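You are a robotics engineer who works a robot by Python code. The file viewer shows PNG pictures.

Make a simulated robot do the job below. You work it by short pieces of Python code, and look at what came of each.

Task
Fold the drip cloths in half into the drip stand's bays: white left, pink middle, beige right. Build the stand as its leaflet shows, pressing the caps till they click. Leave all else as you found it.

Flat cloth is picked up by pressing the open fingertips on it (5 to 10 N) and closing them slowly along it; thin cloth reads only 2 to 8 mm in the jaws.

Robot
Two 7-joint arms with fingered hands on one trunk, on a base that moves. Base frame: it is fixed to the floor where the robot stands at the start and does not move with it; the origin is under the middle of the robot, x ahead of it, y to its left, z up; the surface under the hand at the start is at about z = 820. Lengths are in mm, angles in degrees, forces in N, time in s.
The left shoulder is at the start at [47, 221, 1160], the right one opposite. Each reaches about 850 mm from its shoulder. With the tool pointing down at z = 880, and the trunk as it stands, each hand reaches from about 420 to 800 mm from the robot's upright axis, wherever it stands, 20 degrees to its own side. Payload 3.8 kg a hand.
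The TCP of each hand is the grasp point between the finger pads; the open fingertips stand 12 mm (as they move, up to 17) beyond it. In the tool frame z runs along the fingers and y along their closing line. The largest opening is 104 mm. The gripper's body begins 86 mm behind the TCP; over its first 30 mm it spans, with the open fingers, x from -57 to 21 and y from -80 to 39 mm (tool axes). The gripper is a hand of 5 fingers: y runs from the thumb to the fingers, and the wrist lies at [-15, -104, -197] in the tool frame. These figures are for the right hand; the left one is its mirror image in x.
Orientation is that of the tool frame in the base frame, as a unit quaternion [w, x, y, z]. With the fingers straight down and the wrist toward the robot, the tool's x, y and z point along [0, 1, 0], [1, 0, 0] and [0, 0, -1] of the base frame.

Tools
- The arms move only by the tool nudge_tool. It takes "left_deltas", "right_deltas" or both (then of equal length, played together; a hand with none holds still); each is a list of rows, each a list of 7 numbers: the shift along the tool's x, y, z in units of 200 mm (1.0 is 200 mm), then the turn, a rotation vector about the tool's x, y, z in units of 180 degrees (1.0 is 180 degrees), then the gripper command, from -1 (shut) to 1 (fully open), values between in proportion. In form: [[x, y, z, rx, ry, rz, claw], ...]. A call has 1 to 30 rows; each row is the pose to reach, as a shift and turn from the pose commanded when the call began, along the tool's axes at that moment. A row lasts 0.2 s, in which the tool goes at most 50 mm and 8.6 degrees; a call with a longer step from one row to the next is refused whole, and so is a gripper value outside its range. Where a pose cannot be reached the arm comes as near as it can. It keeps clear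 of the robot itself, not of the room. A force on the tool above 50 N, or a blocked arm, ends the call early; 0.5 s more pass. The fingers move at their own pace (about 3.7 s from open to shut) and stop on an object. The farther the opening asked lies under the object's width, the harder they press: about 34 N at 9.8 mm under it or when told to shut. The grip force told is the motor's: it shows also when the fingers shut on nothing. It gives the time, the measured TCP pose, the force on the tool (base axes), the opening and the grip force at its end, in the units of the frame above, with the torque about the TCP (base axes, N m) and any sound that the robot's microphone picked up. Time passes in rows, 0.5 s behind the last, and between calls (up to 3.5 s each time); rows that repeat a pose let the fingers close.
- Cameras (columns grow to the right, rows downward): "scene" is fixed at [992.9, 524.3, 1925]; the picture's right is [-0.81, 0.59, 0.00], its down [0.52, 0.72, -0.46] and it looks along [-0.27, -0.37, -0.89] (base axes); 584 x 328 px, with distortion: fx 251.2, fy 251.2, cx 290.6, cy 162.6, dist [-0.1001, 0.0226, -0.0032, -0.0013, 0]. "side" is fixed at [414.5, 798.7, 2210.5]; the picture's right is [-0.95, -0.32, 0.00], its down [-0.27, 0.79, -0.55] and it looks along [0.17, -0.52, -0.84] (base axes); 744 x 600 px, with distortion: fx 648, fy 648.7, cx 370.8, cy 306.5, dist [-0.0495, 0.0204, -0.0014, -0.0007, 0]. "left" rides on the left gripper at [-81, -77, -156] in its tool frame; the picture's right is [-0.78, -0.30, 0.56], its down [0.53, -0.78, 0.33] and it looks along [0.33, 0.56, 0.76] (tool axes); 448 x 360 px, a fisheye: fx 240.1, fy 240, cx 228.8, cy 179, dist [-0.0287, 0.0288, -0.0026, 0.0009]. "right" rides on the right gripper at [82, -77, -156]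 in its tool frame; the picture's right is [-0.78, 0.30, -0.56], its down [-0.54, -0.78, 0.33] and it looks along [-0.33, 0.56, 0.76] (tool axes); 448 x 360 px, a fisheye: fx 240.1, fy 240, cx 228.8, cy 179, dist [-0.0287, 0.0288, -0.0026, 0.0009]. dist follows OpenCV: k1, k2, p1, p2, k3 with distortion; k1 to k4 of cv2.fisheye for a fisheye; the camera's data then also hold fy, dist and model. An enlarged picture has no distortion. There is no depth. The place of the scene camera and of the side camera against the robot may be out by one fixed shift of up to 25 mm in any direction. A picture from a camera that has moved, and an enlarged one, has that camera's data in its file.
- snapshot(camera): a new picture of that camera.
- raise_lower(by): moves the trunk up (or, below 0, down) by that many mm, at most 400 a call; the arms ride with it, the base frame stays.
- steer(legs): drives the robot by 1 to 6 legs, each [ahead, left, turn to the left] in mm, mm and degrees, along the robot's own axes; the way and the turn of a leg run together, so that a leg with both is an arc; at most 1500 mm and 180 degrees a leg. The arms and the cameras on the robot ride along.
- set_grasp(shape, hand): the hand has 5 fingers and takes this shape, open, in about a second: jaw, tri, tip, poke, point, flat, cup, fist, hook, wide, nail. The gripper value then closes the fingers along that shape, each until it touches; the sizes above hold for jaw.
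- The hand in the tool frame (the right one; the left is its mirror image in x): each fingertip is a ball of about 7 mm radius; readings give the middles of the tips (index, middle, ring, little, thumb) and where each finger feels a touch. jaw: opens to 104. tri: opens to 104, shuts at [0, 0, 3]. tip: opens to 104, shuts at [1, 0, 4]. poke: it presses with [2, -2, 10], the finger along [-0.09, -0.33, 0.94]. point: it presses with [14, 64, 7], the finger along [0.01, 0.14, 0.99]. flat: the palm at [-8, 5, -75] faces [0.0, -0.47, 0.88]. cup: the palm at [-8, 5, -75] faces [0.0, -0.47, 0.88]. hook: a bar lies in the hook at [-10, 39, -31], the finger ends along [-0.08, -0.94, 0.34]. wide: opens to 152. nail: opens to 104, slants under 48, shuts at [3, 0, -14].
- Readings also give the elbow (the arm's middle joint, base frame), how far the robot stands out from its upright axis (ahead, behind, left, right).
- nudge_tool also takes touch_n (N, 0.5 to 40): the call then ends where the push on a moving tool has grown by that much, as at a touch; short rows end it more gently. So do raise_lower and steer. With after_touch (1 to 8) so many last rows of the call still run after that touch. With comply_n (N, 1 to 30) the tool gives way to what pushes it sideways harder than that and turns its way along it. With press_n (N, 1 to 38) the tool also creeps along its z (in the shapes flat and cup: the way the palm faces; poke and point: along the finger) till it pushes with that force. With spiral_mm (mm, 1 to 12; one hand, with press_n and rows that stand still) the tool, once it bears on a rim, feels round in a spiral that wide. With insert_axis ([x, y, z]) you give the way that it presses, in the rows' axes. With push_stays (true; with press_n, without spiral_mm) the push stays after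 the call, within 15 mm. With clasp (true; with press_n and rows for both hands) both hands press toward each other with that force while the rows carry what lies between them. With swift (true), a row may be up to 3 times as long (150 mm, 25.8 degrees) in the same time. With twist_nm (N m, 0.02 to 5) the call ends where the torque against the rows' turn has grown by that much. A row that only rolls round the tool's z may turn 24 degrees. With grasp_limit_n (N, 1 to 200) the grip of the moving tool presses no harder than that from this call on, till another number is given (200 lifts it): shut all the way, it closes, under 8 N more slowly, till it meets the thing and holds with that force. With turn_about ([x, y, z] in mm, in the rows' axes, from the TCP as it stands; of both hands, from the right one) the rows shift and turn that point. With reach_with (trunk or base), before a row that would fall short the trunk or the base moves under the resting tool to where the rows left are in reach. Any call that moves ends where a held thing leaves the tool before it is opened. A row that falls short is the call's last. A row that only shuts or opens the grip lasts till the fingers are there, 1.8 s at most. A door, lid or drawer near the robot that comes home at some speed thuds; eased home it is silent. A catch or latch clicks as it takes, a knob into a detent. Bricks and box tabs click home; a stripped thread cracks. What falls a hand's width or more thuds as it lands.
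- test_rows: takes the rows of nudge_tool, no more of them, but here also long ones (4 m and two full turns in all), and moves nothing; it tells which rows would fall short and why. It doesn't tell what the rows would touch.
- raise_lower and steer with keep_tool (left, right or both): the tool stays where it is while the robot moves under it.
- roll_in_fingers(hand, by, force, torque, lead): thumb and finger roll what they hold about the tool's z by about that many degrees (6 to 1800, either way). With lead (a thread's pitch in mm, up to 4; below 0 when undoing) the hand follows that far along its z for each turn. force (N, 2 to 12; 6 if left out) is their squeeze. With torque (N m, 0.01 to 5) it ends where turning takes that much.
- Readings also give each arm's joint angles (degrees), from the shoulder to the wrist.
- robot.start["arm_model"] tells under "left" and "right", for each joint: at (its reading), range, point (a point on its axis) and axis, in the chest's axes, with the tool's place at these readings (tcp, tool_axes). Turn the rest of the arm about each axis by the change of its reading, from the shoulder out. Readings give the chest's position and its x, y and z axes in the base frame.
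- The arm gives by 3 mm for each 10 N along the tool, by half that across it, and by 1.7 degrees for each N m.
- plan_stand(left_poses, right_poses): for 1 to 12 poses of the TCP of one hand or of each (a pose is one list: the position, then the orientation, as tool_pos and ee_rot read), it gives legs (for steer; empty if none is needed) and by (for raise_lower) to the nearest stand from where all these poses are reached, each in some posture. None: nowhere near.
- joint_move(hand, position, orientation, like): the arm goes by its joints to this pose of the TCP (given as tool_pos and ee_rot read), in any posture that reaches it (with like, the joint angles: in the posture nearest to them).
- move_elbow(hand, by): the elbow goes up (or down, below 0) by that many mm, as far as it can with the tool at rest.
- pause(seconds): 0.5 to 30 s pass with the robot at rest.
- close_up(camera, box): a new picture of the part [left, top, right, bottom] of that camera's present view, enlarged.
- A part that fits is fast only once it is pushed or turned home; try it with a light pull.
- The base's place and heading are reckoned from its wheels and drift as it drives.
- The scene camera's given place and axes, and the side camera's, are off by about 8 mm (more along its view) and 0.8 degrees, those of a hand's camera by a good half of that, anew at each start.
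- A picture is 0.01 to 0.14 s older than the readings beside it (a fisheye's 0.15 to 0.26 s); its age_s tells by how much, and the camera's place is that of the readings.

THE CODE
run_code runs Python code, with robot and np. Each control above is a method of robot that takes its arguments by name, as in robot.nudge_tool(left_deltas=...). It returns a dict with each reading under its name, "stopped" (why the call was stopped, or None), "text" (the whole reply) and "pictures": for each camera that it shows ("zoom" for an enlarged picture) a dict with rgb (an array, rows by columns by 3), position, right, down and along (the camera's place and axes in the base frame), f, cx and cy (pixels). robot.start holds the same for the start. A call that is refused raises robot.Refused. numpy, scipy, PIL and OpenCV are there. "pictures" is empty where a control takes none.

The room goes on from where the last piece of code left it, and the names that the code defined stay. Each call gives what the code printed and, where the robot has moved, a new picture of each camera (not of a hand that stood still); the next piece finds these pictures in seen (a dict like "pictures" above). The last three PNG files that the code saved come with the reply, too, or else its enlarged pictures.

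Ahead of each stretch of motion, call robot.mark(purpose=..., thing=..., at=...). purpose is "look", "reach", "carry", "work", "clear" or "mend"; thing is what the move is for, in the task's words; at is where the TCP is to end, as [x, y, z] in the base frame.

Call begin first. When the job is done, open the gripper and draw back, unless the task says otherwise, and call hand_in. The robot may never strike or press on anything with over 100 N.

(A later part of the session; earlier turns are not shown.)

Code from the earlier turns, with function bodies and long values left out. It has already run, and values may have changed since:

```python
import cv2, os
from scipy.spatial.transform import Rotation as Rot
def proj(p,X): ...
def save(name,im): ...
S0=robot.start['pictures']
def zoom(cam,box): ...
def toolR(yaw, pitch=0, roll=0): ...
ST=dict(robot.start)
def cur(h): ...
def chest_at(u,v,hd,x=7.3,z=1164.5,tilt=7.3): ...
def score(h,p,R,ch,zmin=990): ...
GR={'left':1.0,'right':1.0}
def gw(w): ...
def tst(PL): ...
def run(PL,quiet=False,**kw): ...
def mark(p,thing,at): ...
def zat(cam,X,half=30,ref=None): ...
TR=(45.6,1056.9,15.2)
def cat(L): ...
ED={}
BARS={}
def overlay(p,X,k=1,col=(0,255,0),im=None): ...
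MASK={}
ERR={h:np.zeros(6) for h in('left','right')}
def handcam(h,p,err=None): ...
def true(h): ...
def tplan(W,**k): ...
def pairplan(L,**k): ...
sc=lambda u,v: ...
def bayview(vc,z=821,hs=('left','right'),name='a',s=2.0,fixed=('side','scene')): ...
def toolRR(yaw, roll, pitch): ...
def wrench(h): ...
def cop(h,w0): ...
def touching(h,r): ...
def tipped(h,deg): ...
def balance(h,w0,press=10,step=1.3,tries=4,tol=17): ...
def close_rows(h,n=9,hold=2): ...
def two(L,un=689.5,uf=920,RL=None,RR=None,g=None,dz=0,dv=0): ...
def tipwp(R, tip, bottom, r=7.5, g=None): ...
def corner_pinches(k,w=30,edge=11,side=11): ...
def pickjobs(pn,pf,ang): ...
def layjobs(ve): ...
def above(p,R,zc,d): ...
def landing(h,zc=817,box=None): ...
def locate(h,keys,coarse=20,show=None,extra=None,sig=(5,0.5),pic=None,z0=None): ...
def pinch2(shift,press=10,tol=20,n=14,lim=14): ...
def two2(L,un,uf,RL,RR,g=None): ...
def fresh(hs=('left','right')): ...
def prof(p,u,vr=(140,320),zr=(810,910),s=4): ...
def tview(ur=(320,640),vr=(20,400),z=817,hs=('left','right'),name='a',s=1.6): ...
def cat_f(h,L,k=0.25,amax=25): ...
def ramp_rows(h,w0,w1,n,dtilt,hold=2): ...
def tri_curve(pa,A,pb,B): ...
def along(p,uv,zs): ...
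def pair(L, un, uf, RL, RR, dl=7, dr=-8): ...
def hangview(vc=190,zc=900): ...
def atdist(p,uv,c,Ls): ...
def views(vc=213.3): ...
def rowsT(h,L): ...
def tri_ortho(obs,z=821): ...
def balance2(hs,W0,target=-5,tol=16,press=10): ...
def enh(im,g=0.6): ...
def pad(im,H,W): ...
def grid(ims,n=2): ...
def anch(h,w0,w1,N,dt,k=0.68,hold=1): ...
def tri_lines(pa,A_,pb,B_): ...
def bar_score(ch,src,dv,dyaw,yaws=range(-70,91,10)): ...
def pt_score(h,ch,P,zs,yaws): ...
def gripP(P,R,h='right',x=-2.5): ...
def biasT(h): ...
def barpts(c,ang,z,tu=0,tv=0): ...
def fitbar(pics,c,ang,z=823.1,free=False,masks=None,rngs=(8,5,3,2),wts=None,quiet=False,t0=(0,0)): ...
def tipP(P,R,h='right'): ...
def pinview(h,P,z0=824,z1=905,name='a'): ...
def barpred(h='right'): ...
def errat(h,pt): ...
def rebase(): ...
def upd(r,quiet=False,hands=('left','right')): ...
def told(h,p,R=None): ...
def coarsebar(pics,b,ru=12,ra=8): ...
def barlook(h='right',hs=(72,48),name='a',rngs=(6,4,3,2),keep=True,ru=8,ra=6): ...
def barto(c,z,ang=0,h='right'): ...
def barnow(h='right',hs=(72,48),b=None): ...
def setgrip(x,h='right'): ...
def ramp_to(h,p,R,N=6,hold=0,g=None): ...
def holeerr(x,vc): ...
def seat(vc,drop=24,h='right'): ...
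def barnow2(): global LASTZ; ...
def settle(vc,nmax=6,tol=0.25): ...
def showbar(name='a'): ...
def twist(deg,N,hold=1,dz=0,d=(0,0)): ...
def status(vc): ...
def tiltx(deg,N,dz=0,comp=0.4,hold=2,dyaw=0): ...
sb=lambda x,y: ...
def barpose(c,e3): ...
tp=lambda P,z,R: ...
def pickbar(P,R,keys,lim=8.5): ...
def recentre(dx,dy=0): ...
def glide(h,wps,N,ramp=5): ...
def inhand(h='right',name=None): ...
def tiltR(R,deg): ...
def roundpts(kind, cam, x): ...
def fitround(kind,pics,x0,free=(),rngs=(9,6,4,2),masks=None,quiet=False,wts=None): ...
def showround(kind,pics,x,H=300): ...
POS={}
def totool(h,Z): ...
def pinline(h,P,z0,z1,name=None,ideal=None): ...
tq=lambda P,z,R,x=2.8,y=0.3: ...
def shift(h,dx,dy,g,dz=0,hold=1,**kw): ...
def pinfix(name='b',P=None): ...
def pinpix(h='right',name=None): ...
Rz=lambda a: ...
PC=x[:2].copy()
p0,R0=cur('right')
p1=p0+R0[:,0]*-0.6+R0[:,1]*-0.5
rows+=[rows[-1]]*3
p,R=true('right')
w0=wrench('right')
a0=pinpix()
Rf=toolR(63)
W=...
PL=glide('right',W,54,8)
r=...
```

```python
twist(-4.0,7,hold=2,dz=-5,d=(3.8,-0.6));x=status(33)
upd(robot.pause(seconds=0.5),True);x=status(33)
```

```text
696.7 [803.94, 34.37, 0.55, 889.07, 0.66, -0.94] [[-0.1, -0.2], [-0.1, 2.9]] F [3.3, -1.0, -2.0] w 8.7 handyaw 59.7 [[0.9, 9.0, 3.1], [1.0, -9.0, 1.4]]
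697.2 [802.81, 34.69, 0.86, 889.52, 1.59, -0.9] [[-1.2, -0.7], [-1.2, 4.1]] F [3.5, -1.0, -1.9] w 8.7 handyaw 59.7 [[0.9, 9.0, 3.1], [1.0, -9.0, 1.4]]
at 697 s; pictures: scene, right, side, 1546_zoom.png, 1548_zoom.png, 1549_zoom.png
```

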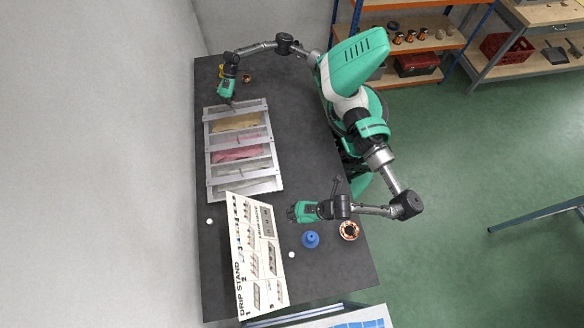

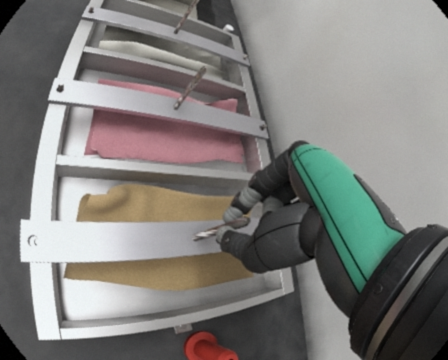

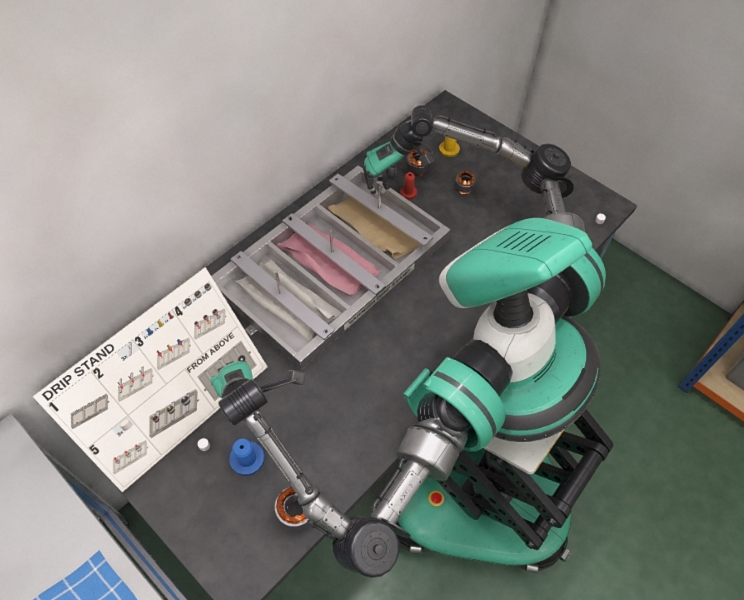

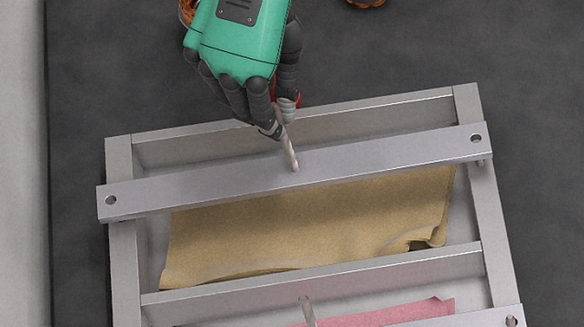

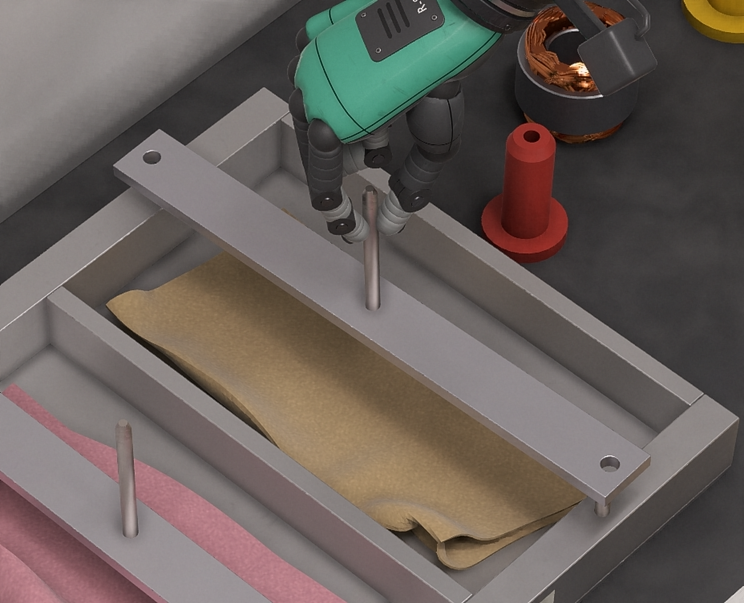

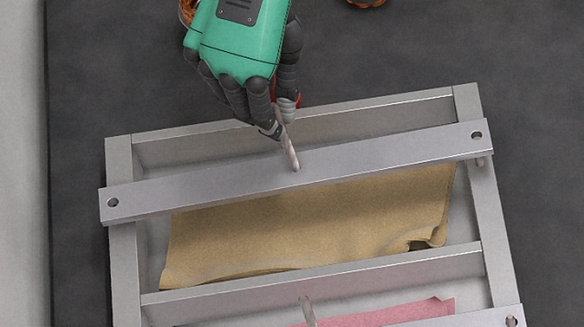

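```python
p0,R0=cur('right');d=np.array([0.6,-1.5,0])
L=[(p0+d*min(k/2,1)+[0,0,z],Rz(-0.7*min(k/2,1))@R0,-1.) for k,z in enumerate([0,0,-1,-2.5,-4.5,-6.5,-8,-8],1)]
run({'right':L},quiet=True);x=status(33);showbar('a')
```

```text
698.9 [804.31, 32.94, 0.37, 881.13, 0.63, -0.54] [[0.3, -1.1], [0.3, 1.0]] F [3.2, -1.0, -2.5] w 8.7 handyaw 59.2 [[0.9, 9.0, 3.1], [1.0, -9.0, 1.4]]
at 699 s; pictures: scene, right, side, a.png
```

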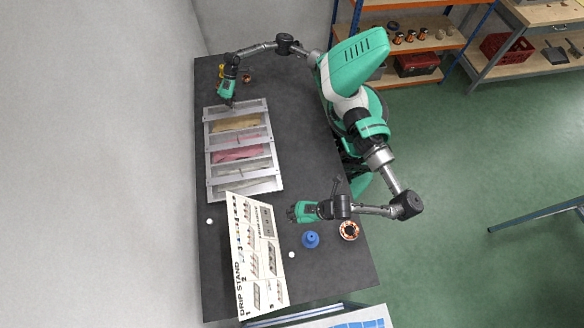

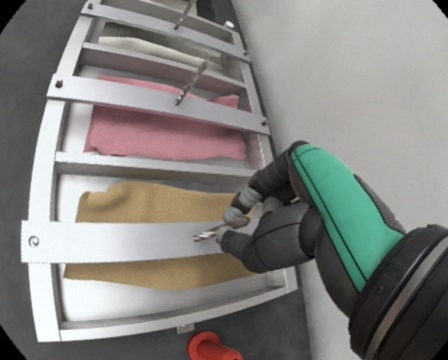

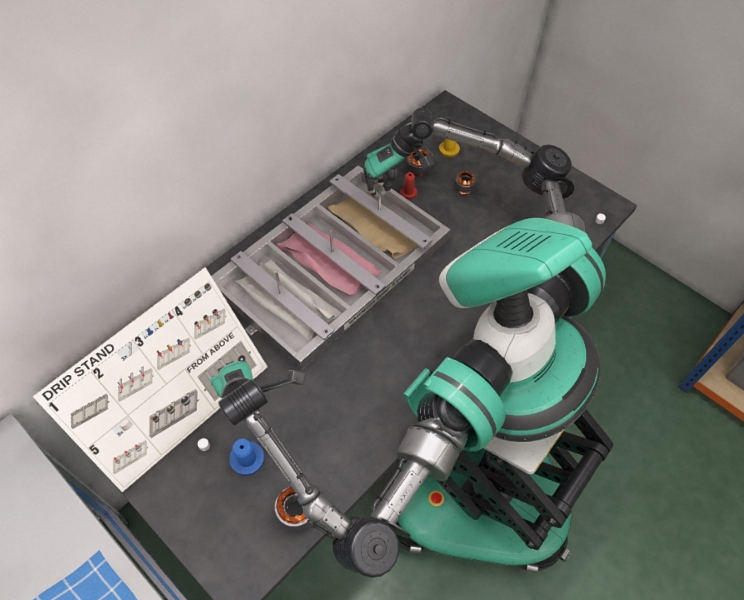

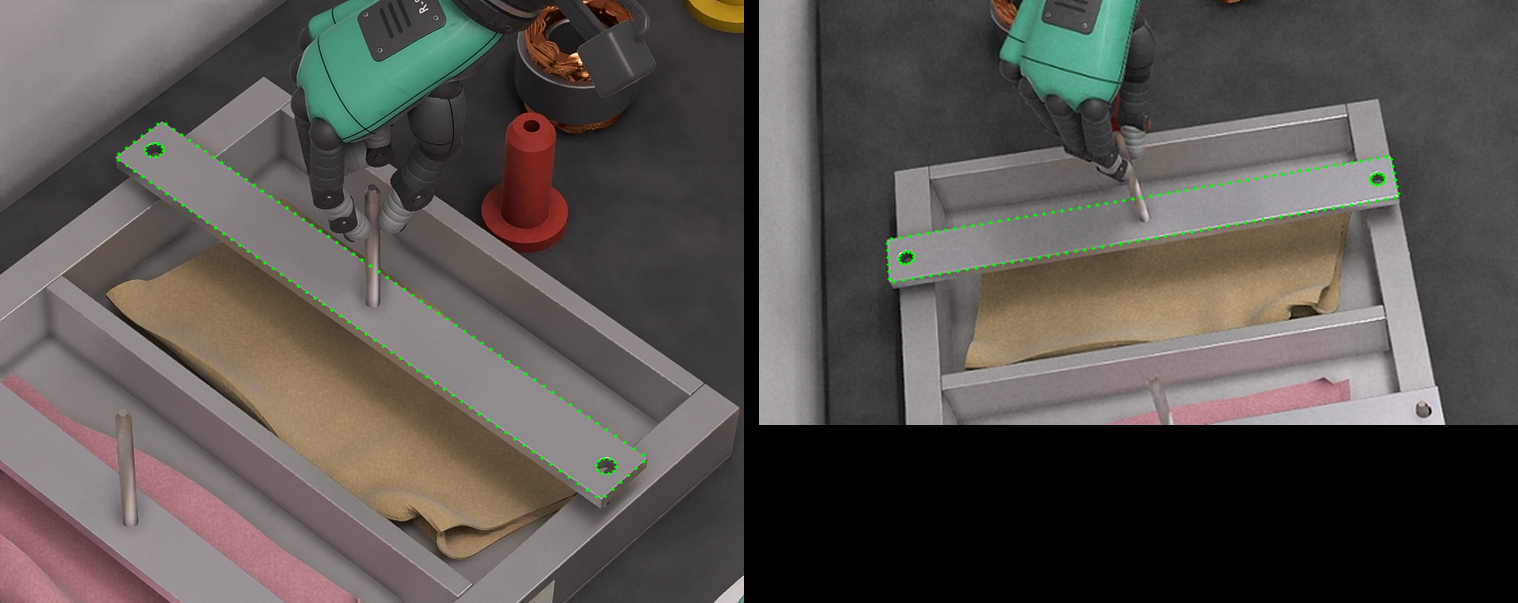

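```python
p0,R0=cur('right');L=[(p0+[0,0,-z],R0,-1.) for z in (2,4.5,7.5,11,14.5,17.3,17.3)]
run({'right':L},quiet=True,touch_n=4.5);x=status(33);showbar('a')
```

```text
700.6 [804.66, 32.82, 0.21, 864.18, -0.22, 0.01] [[0.7, -0.8], [0.7, 0.4]] F [-1.3, -0.2, -1.4] w 8.9 handyaw 59.2 [[0.9, 9.0, 3.1], [1.0, -9.0, 1.4]]
at 701 s; pictures: scene, right, side, a.png
```

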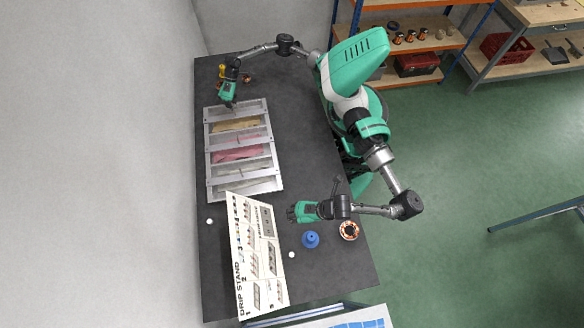

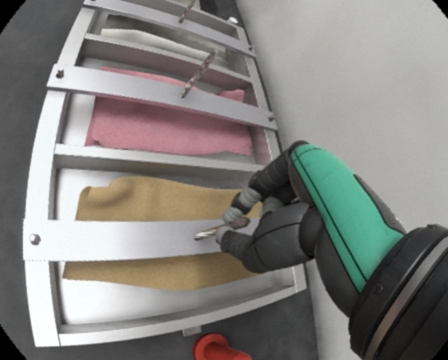

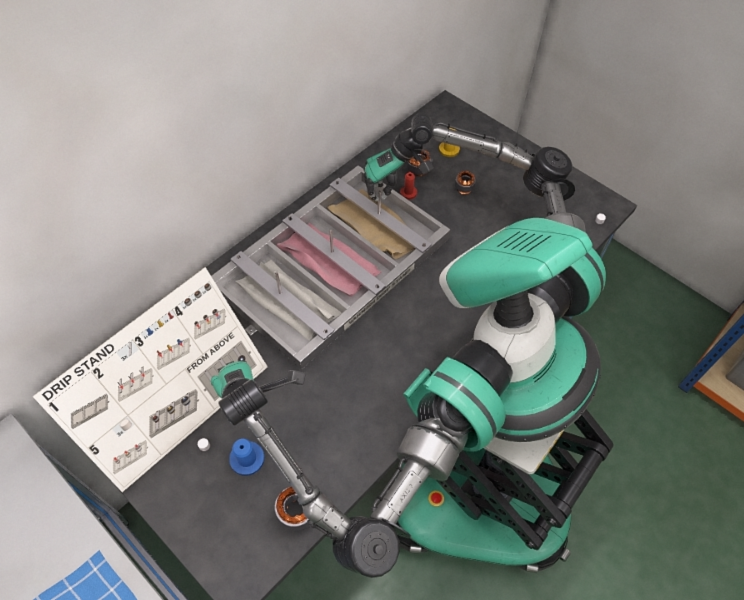

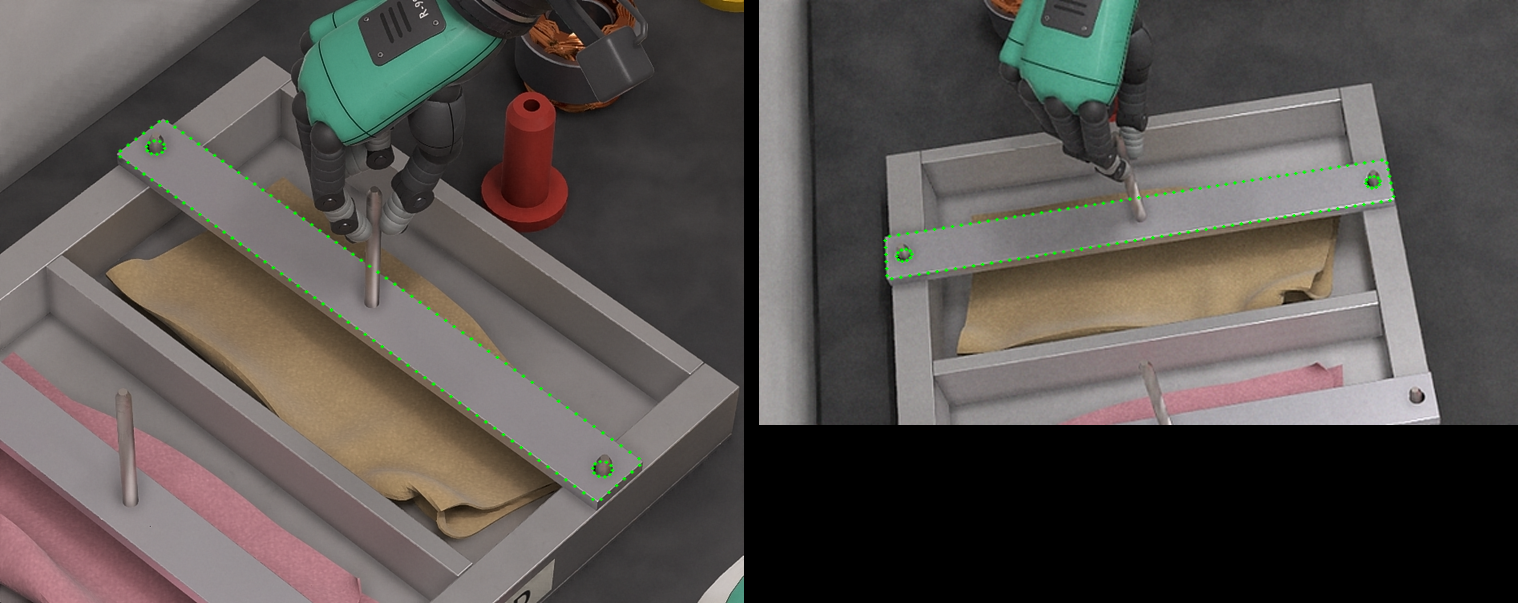

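```python
z=zoom('side',[30,265,275,495]);save('a',cv2.resize(z['rgb'],None,fx=1.7,fy=1.7,interpolation=cv2.INTER_CUBIC))
z=zoom('side',[95,300,235,420]);save('b',cv2.resize(z['rgb'],None,fx=1.7,fy=1.7,interpolation=cv2.INTER_CUBIC))
ch=chest_at(203.7,207.2,5.4,*TR)
for nm,P_,zs in (('red',(823+6,-112.6+22),(872,)),('leftpin',(804,393.5+22),(925,1020)),('mid',(804,235),(925,1020)),('yel',(851+15,-330+20),(872,))):
  for z in zs: print(nm,z,[(yaw,round(score('right',np.r_[P_,z],toolR(yaw),ch,900))) for yaw in (-40,-25,-10,5,20,35,50,65,80)])
```

```text
red 872 [(-40, 30), (-25, 39), (-10, 39), (5, 41), (20, 45), (35, 51), (50, 52), (65, 46), (80, 33)]
leftpin 925 [(-40, -20), (-25, 1), (-10, 10), (5, 16), (20, 21), (35, 25), (50, 26), (65, 24), (80, 14)]
leftpin 1020 [(-40, -22), (-25, -19), (-10, 5), (5, 13), (20, 18), (35, 21), (50, 21), (65, 14), (80, 5)]
mid 925 [(-40, 25), (-25, 32), (-10, 33), (5, 41), (20, 46), (35, 47), (50, 50), (65, 51), (80, 48)]
mid 1020 [(-40, 23), (-25, 26), (-10, 28), (5, 33), (20, 39), (35, 41), (50, 42), (65, 43), (80, 39)]
yel 872 [(-40, 43), (-25, 42), (-10, 37), (5, 28), (20, 16), (35, 3), (50, -21), (65, -24), (80, -26)]
at 701 s; pictures: a.png, b.png
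```

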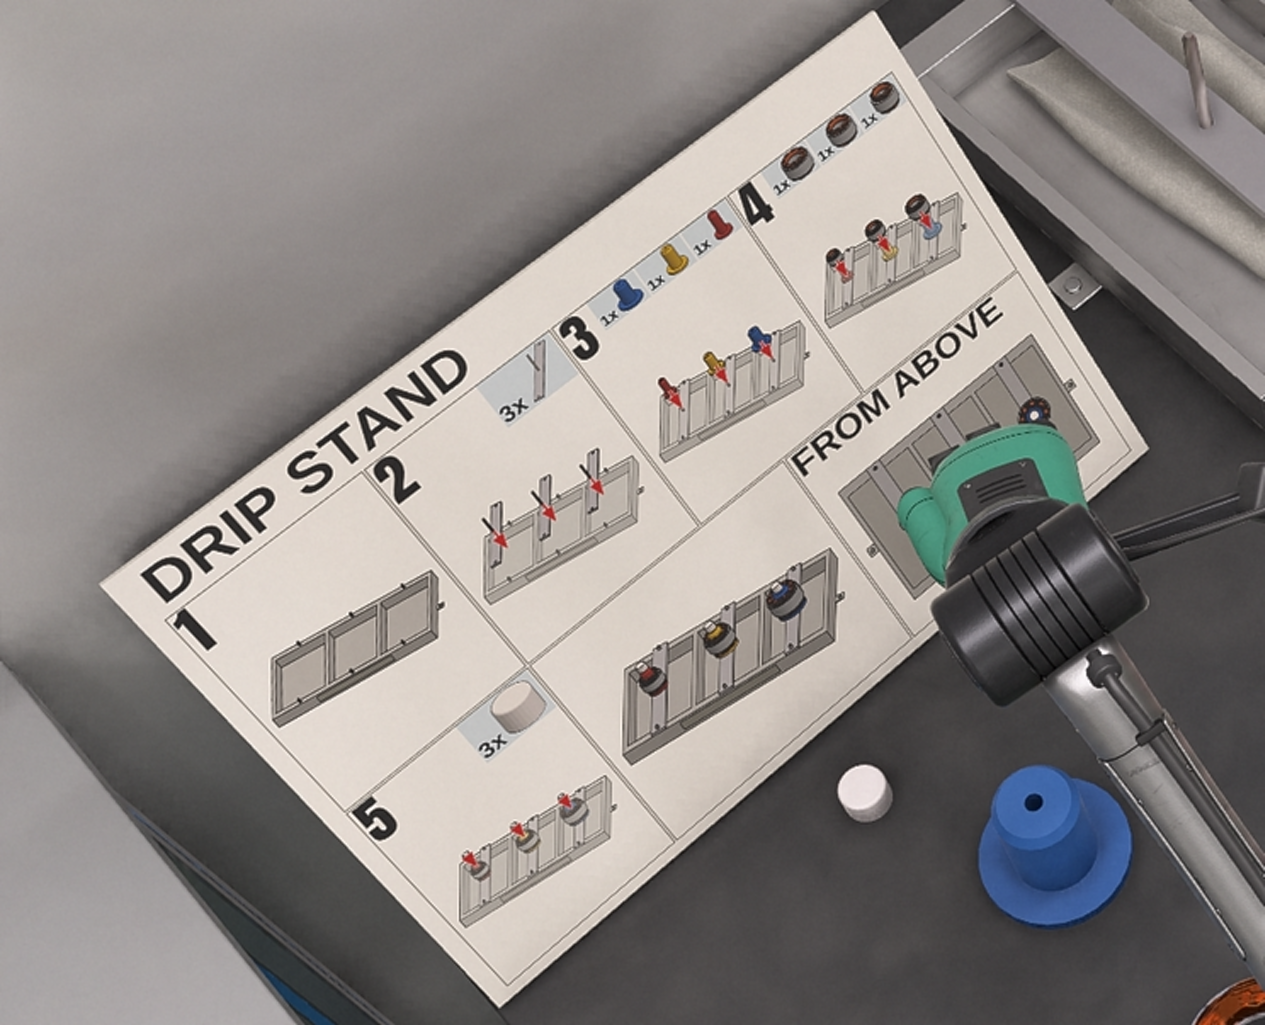

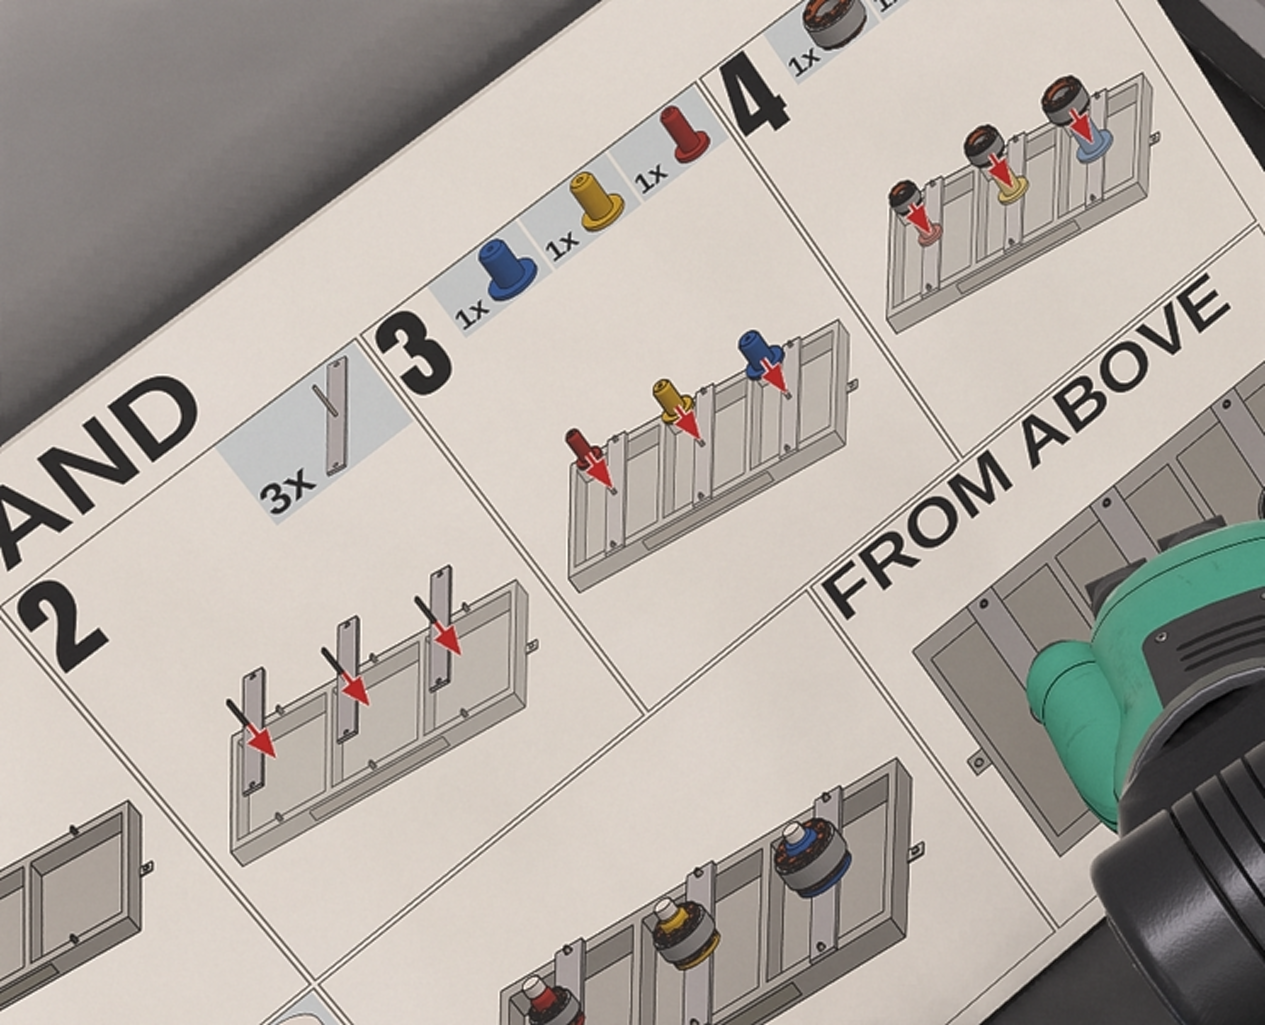

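```python
p,R=true('right');p0,R0=cur('right');PR=POS['red'][:2];RR=toolR(45)
mark('clear','third bar',p+[0,0,45])
r=run({'right':[(p0,R0,gw(15)),(p0,R0,gw(27)),(p0+[0,0,3],R0,gw(27))]},quiet=True);print(ST['right_grip_width'])
assert ST['right_grip_width']>18
mark('reach','red spool',np.r_[PR,872])
W=[(p+[0,0,40],R,gw(30)),(np.array([810,-20,975.]),toolR(55),gw(50)),(np.r_[PR+[0,8],945],RR,gw(70))]
r=run(tplan({'right':W}),quiet=True)
upd(robot.set_grasp(shape='tri',hand='right'),True);GR['right']=1.;print(ST['right_fingertips'],ST['right_grip_width'])
locate('right',['tray'],5,z0=-2.5,show='a')
Xc=np.array([804,33,864.6]);za=zat('side',Xc,72,S0['side']);zb=zat('scene',Xc,48,S0['scene'])
x=fitbar([za,zb],Xc[:2],0,864.6);X=barpts(x[:2],*x[2:])[0];save('b',grid([overlay(za,X),overlay(zb,X,1.3)]));BARS['Cs']=x
```

```text
24.9
[[9.2, 57.5, 2.8], [-8.8, 54.8, 3.8], [-24.7, -7.0, -55.7], [-37.2, -7.4, -62.1], [0.2, -59.1, 1.1]] 91.8
right err [ -9.1 -23.6  -2.1] [0.27, 0.0, -1.24] pts 367 / 429 med px 0.15 true [ 822.  -105.7  945.2]
bar [804.49, 33.17, 0.06, 864.6, -0.0, 0.0] n [142, 123] med 0.2
at 705 s; pictures: scene, right, side, a.png, b.png
```

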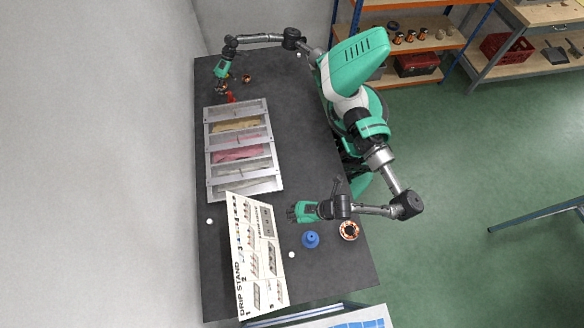

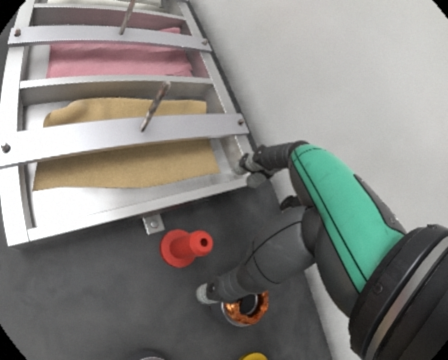

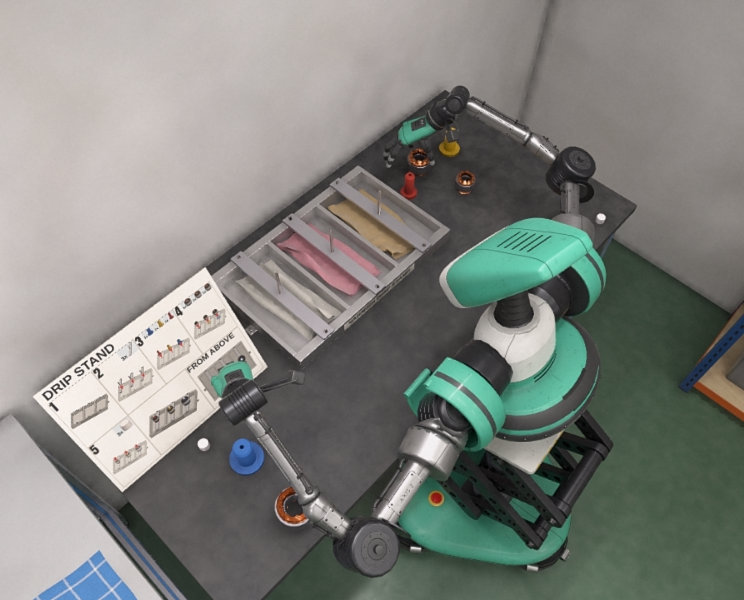

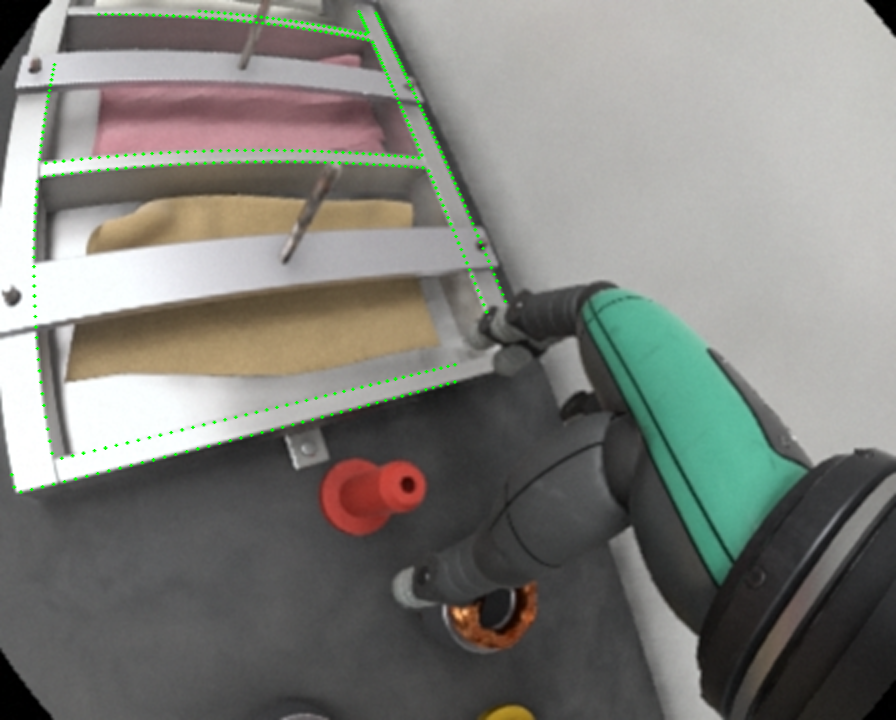

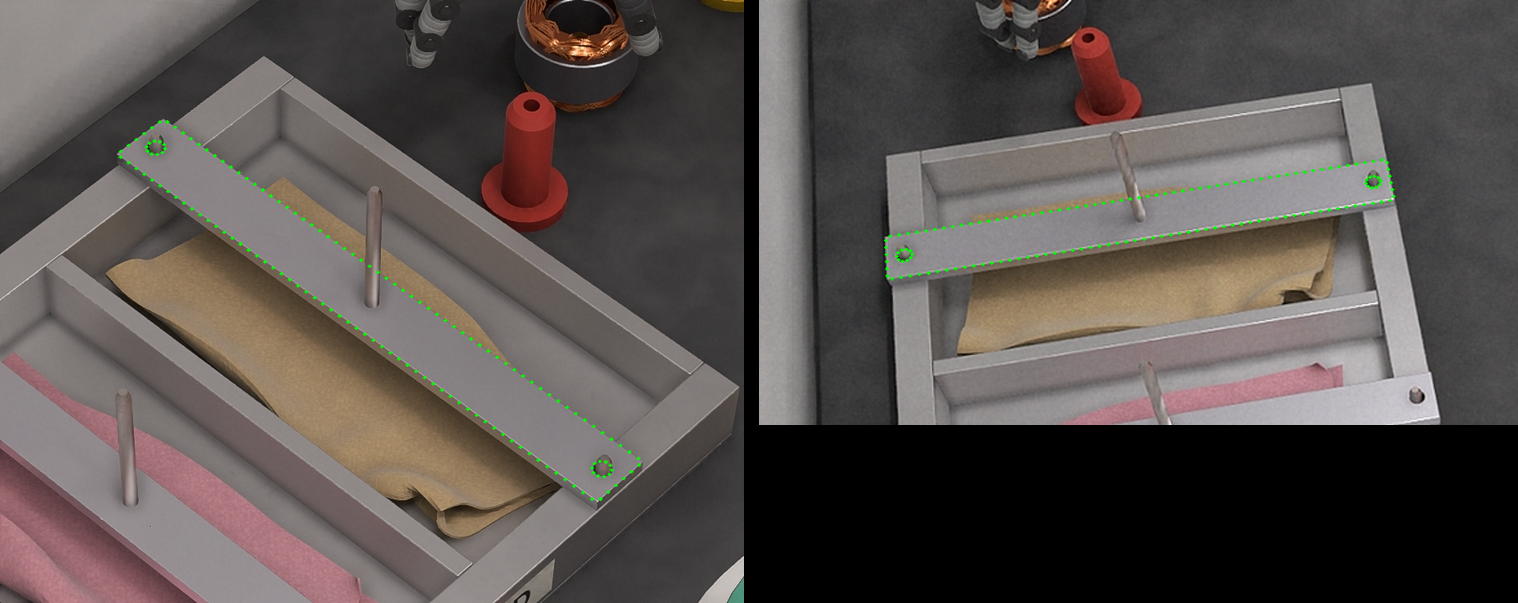

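```python
Xc=np.array([804,393.5,864.6]);za=zat('side',Xc,72,S0['side']);zb=zat('scene',Xc,48,S0['scene'])
BARS['As']=fitbar([za,zb],Xc[:2],0,864.6)
PIN={'L':BARS['As'][:2].copy(),'M':BARS['Bs'][:2].copy(),'R':BARS['Cs'][:2].copy()};print(PIN)
ED['bars']=cat([barpts(BARS[k][:2],BARS[k][2],864.6) for k in('As','Bs','Cs')])
def handmask(h): return lambda X,uv:MASK[h][np.clip(uv[:,1],0,359).astype(int),np.clip(uv[:,0],0,447).astype(int)]>0
def hz(h,X,half=60):
    H=handcam(h,robot.snapshot(camera=h)['pictures'][h]);uv=proj(H,X)[0];l=np.clip(uv[0]-half,0,448-2*half);t=np.clip(uv[1]-half,0,360-2*half);return handcam(h,zoom(h,[l,t,l+2*half,t+2*half]))
def relpart(h,kind,x,name=None,half=60,zc=40):
    Z=hz(h,np.array([x[0],x[1],x[2]+zc]),half);y=fitround(kind,[Z],x,rngs=(14,8,4,2),quiet=True);p,R=true(h);d=R.T@(np.r_[y[:2],p[2]]-p)
    print(kind,'seen at',y[:2].round(1),'vs',np.round(x[:2],1),'in tool',d.round(1))
    if name: save(name,overlay(Z,roundpts(kind,Z['position'],y)[0],1.5))
    return y,d
W=[(np.r_[PR,915],RR,gw(56)),(np.r_[PR,872],RR,gw(44))]
PL=tplan({'right':W},v=9,hold=2);L=PL['right'];L=[(p,R,gw(max(44,92-k*6.5))) for k,(p,R,g) in enumerate(L,1)]
r=run({'right':L});locate('right',['tray','bars'],3,z0=-2.5);relpart('right','red',POS['red'],'a');print(ST['right_fingertips'])
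```

```text
bar [805.01, 392.81, 0.02, 864.6, -0.0, 0.0] n [142, 143] med 0.38
{'L': array([805. , 392.8]), 'M': array([803.1, 213.1]), 'R': array([804.5,  33.2])}
t 707.7 stopped None base [203.7 207.2] 5.4
  right [832.6 -89.2 873.6] yaw 46.2 z [-0.001, -0.006, -1.0] F [ 1.  -0.2  0.6] w 44.6 gf 0.1 q [95, 70, -75, 85, 103, -63, -30] el [ 454. -256. 1041.]
right err [ -6.3 -23.5  -1.2] [0.15, 0.07, -1.23] pts 375 / 411 med px 0.24 true [ 826.4 -112.7  872.4]
red seen at [ 825.9 -113.2] vs [ 823.  -112.6] in tool [ 0.  -0.6  0. ]
[[8.1, 28.9, 3.7], [-8.7, 27.6, 3.4], [-24.7, -7.0, -55.7], [-37.2, -7.4, -62.1], [-0.1, -30.4, 1.8]]
at 708 s; pictures: scene, right, side, a.png
```

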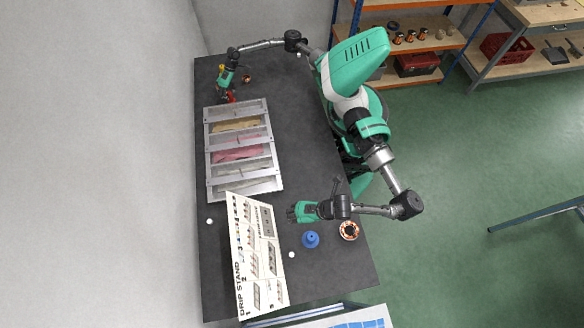

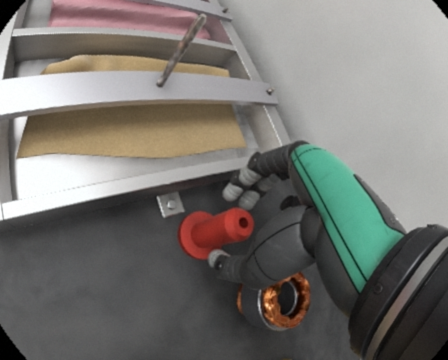

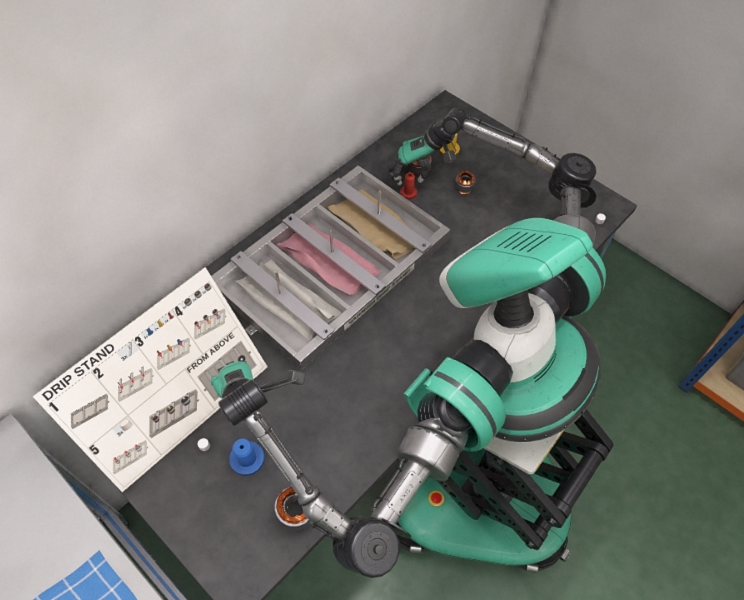

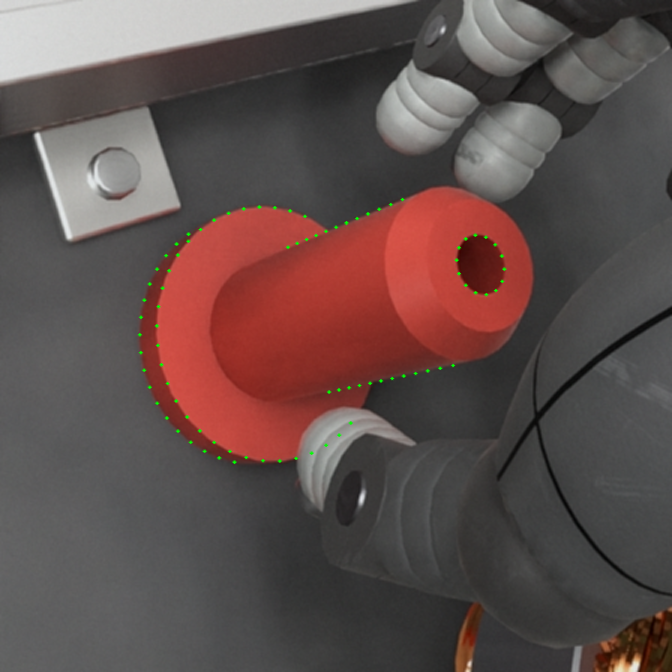

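```python
def closeon(h,w_from,lim,n=6,extra=3,d=None):
    p0,R0=cur(h);p1=p0 if d is None else p0+R0[:,0]*d[0]+R0[:,1]*d[1]
    rows=[(p1,R0,float(g)) for g in np.linspace(gw(w_from),-1,n)];rows+=[rows[-1]]*extra
    r=run({h:rows},grasp_limit_n=lim);print(ST[h+'_fingertips']);return r
HELD={}
def setheld(h,kind,x):
    p,R=true(h);Ro=Rot.from_euler('YX',x[3:5],degrees=True).as_matrix();HELD[h]=dict(kind=kind,p=R.T@(np.array(x[:3])-p),a=R.T@Ro[:,2]);print('held: bottom in tool',HELD[h]['p'].round(1),'axis',HELD[h]['a'].round(3).tolist())
def heldpred(h):
    p,R=true(h);c=p+R@HELD[h]['p'];a=R@HELD[h]['a'];return np.r_[c,np.degrees(np.arctan2(a[0],a[2])),np.degrees(-np.arcsin(a[1]))]
def heldfit(h,name=None,rngs=(16,9,5,3),useh=False):
    k=HELD[h]['kind'];x=heldpred(h);X=x[:3]+[0,0,30];P=[z for z in (zat('side',X,32,S0['side']),zat('scene',X,24,S0['scene'])) if z is not None]
    y=fitround(k,P,x,free=('z','t'),rngs=rngs);print('  pred',x.round(1).tolist())
    if name: save(name,np.hstack([i[:450] for i in showround(k,P,y,450)]))
    return y
w0=wrench('right');closeon('right',38,12,n=4,extra=2)
y,d=relpart('right','red',POS['red'],'a');setheld('right','red',np.r_[y[:3],0,0])
p,R=true('right');mark('carry','red spool to the left pin',np.r_[PIN['L'],922])
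r=run(glide('right',[(p+[0,0,25],R,-1.)],3,1),quiet=True);print(r['stopped'],(wrench('right')-w0).round(2),ST['right_grip_width']);y=heldfit('right','b')
```

```text
t 710.5 stopped None base [203.7 207.2] 5.4
  right [832.5 -89.1 873.8] yaw 46.2 z [-0.001, -0.006, -1.0] F [ 0.7 -0.2  0.3] w 21.3 gf 8.5 q [95, 70, -75, 85, 103, -63, -30] el [ 454. -256. 1041.]
  >> right_touch: [[5.4, 11.8, 4.0], [-6.1, 12.8, 2.6], -, -, [0.3, -12.2, 3.3]]
[[8.1, 15.9, 4.0], [-9.2, 16.5, 3.3], [-24.8, -7.0, -63.5], [-35.5, -8.3, -69.0], [0.0, -17.8, 2.7]]
red seen at [ 826.5 -113.4] vs [ 823.  -112.6] in tool [-0.7 -0.3  0. ]
held: bottom in tool [-0.6 -0.1 57.7] axis [-0.001, -0.004, -1.0]
None [-0.1 -0.  -0.5 -0.  -0.  -0. ] 21.3
red [823.13, -113.55, 840.69, -0.17, -1.62] n [80, 80] med 0.2
  pred [826.8, -113.2, 840.6, 0.0, 0.0]
at 712 s; pictures: scene, right, side, a.png, b.png
```

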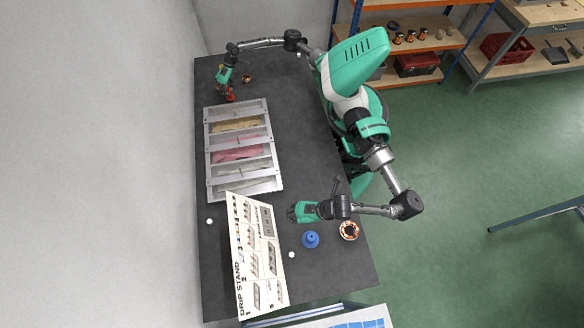

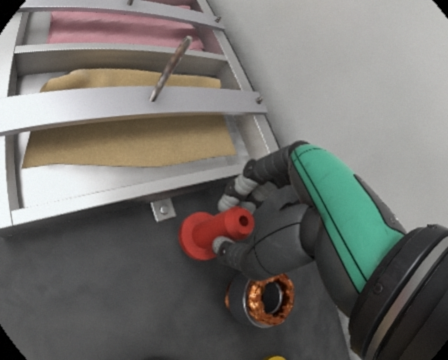

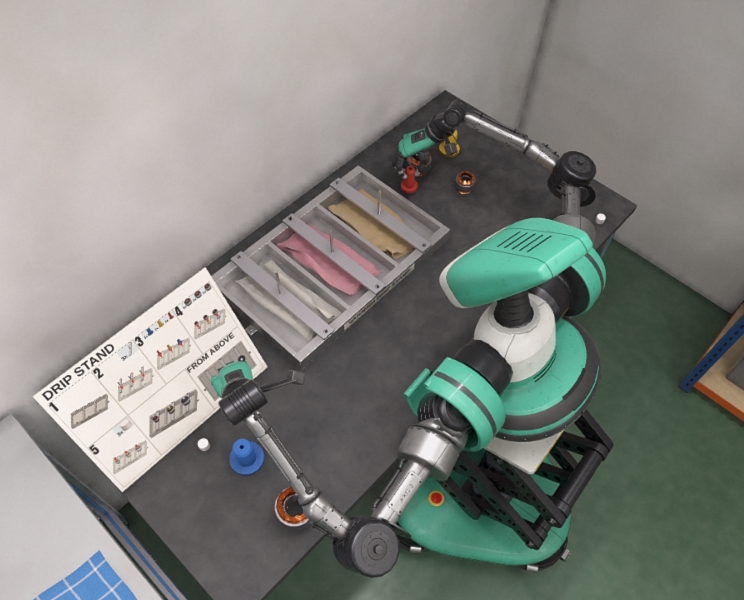

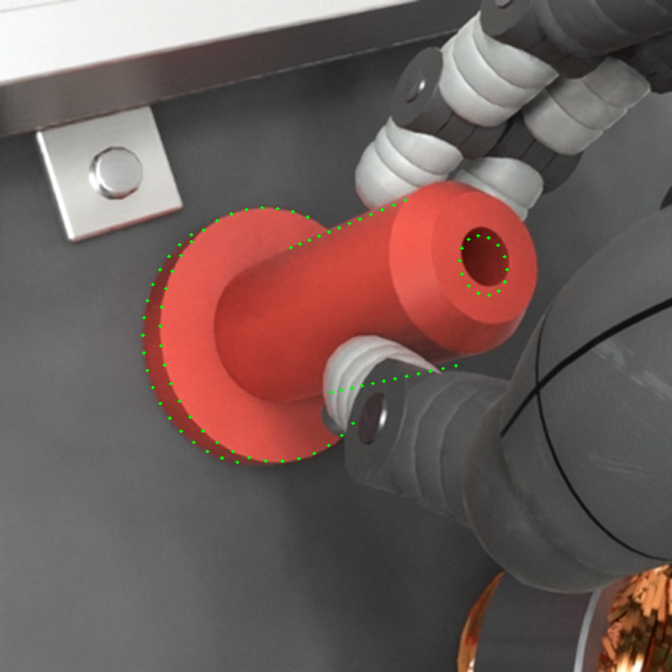

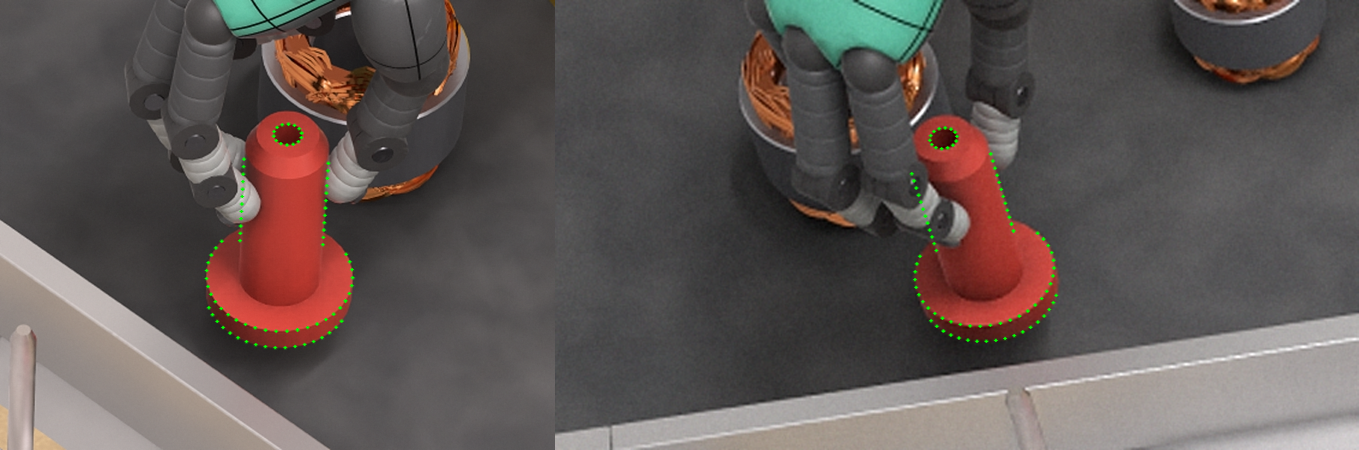

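```python
def adjerr(h,y):
    x=heldpred(h);ERR[h][:2]+=(y[:2]+np.radians([y[3],-y[4]])*HELD[h]['p'][2])-(x[:2]+np.radians([x[3],-x[4]])*HELD[h]['p'][2]);setheld(h,HELD[h]['kind'],y)
def heldto(h,c,yaw=None,upright=1.0):
    p,R=true(h);a=R@HELD[h]['a'];ax=np.cross(a,[0,0,1.]);R1=Rot.from_rotvec(ax*upright).as_matrix()@R
    if yaw is not None: R1=Rz((yaw-np.degrees(np.arctan2(R1[1,1],R1[0,1]))+180)%360-180)@R1
    return np.array(c,float)-R1@HELD[h]['p'],R1
adjerr('right',y)
pf,Rf=heldto('right',np.r_[PIN['L'],960],42)
W=[(np.array([817,-98,965.]),RR,-1.),(np.array([804,-25,1020.]),RR,-1.),(np.array([802,120,1028.]),Rf,-1.),(np.array([803,300,1027.]),Rf,-1.),(pf,Rf,-1.)]
PL=glide('right',W,22,5);PL['right']+=[PL['right'][-1]]
if tst(PL):
    r=run(PL);locate('right',['tray','bars'],5,z0=-2.5,show='a');y=heldfit('right','b',rngs=(24,14,8,4,2))
```

```text
held: bottom in tool [-1.9 -1.1 57.6] axis [0.022, 0.014, -1.0]
test 23 rows: every row is in reach
t 716.2 stopped None base [203.7 207.2] 5.4
  right [ 805.   416.  1017.2] yaw 42.8 z [0.004, 0.02, -1.0] F [ 1.1 -0.4  0. ] w 20.3 gf 8.7 q [118, -1, -80, 58, 82, -70, 24] el [ 581.   54. 1126.]
  >> right_touch: [[5.5, 10.8, 3.1], [-5.8, 11.5, 3.7], -, -, [0.1, -13.1, 3.3]]
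right err [  2.6 -22.6  -1.4] [0.39, 0.5, -1.06] pts 457 / 508 med px 0.26 true [ 807.6  393.3 1015.8]
red [806.91, 395.29, 957.75, 0.58, 1.55] n [74, 79] med 0.35
  pred [807.8, 392.7, 958.2, 0.0, 0.1]
at 716 s; pictures: scene, right, side, a.png, b.png
```

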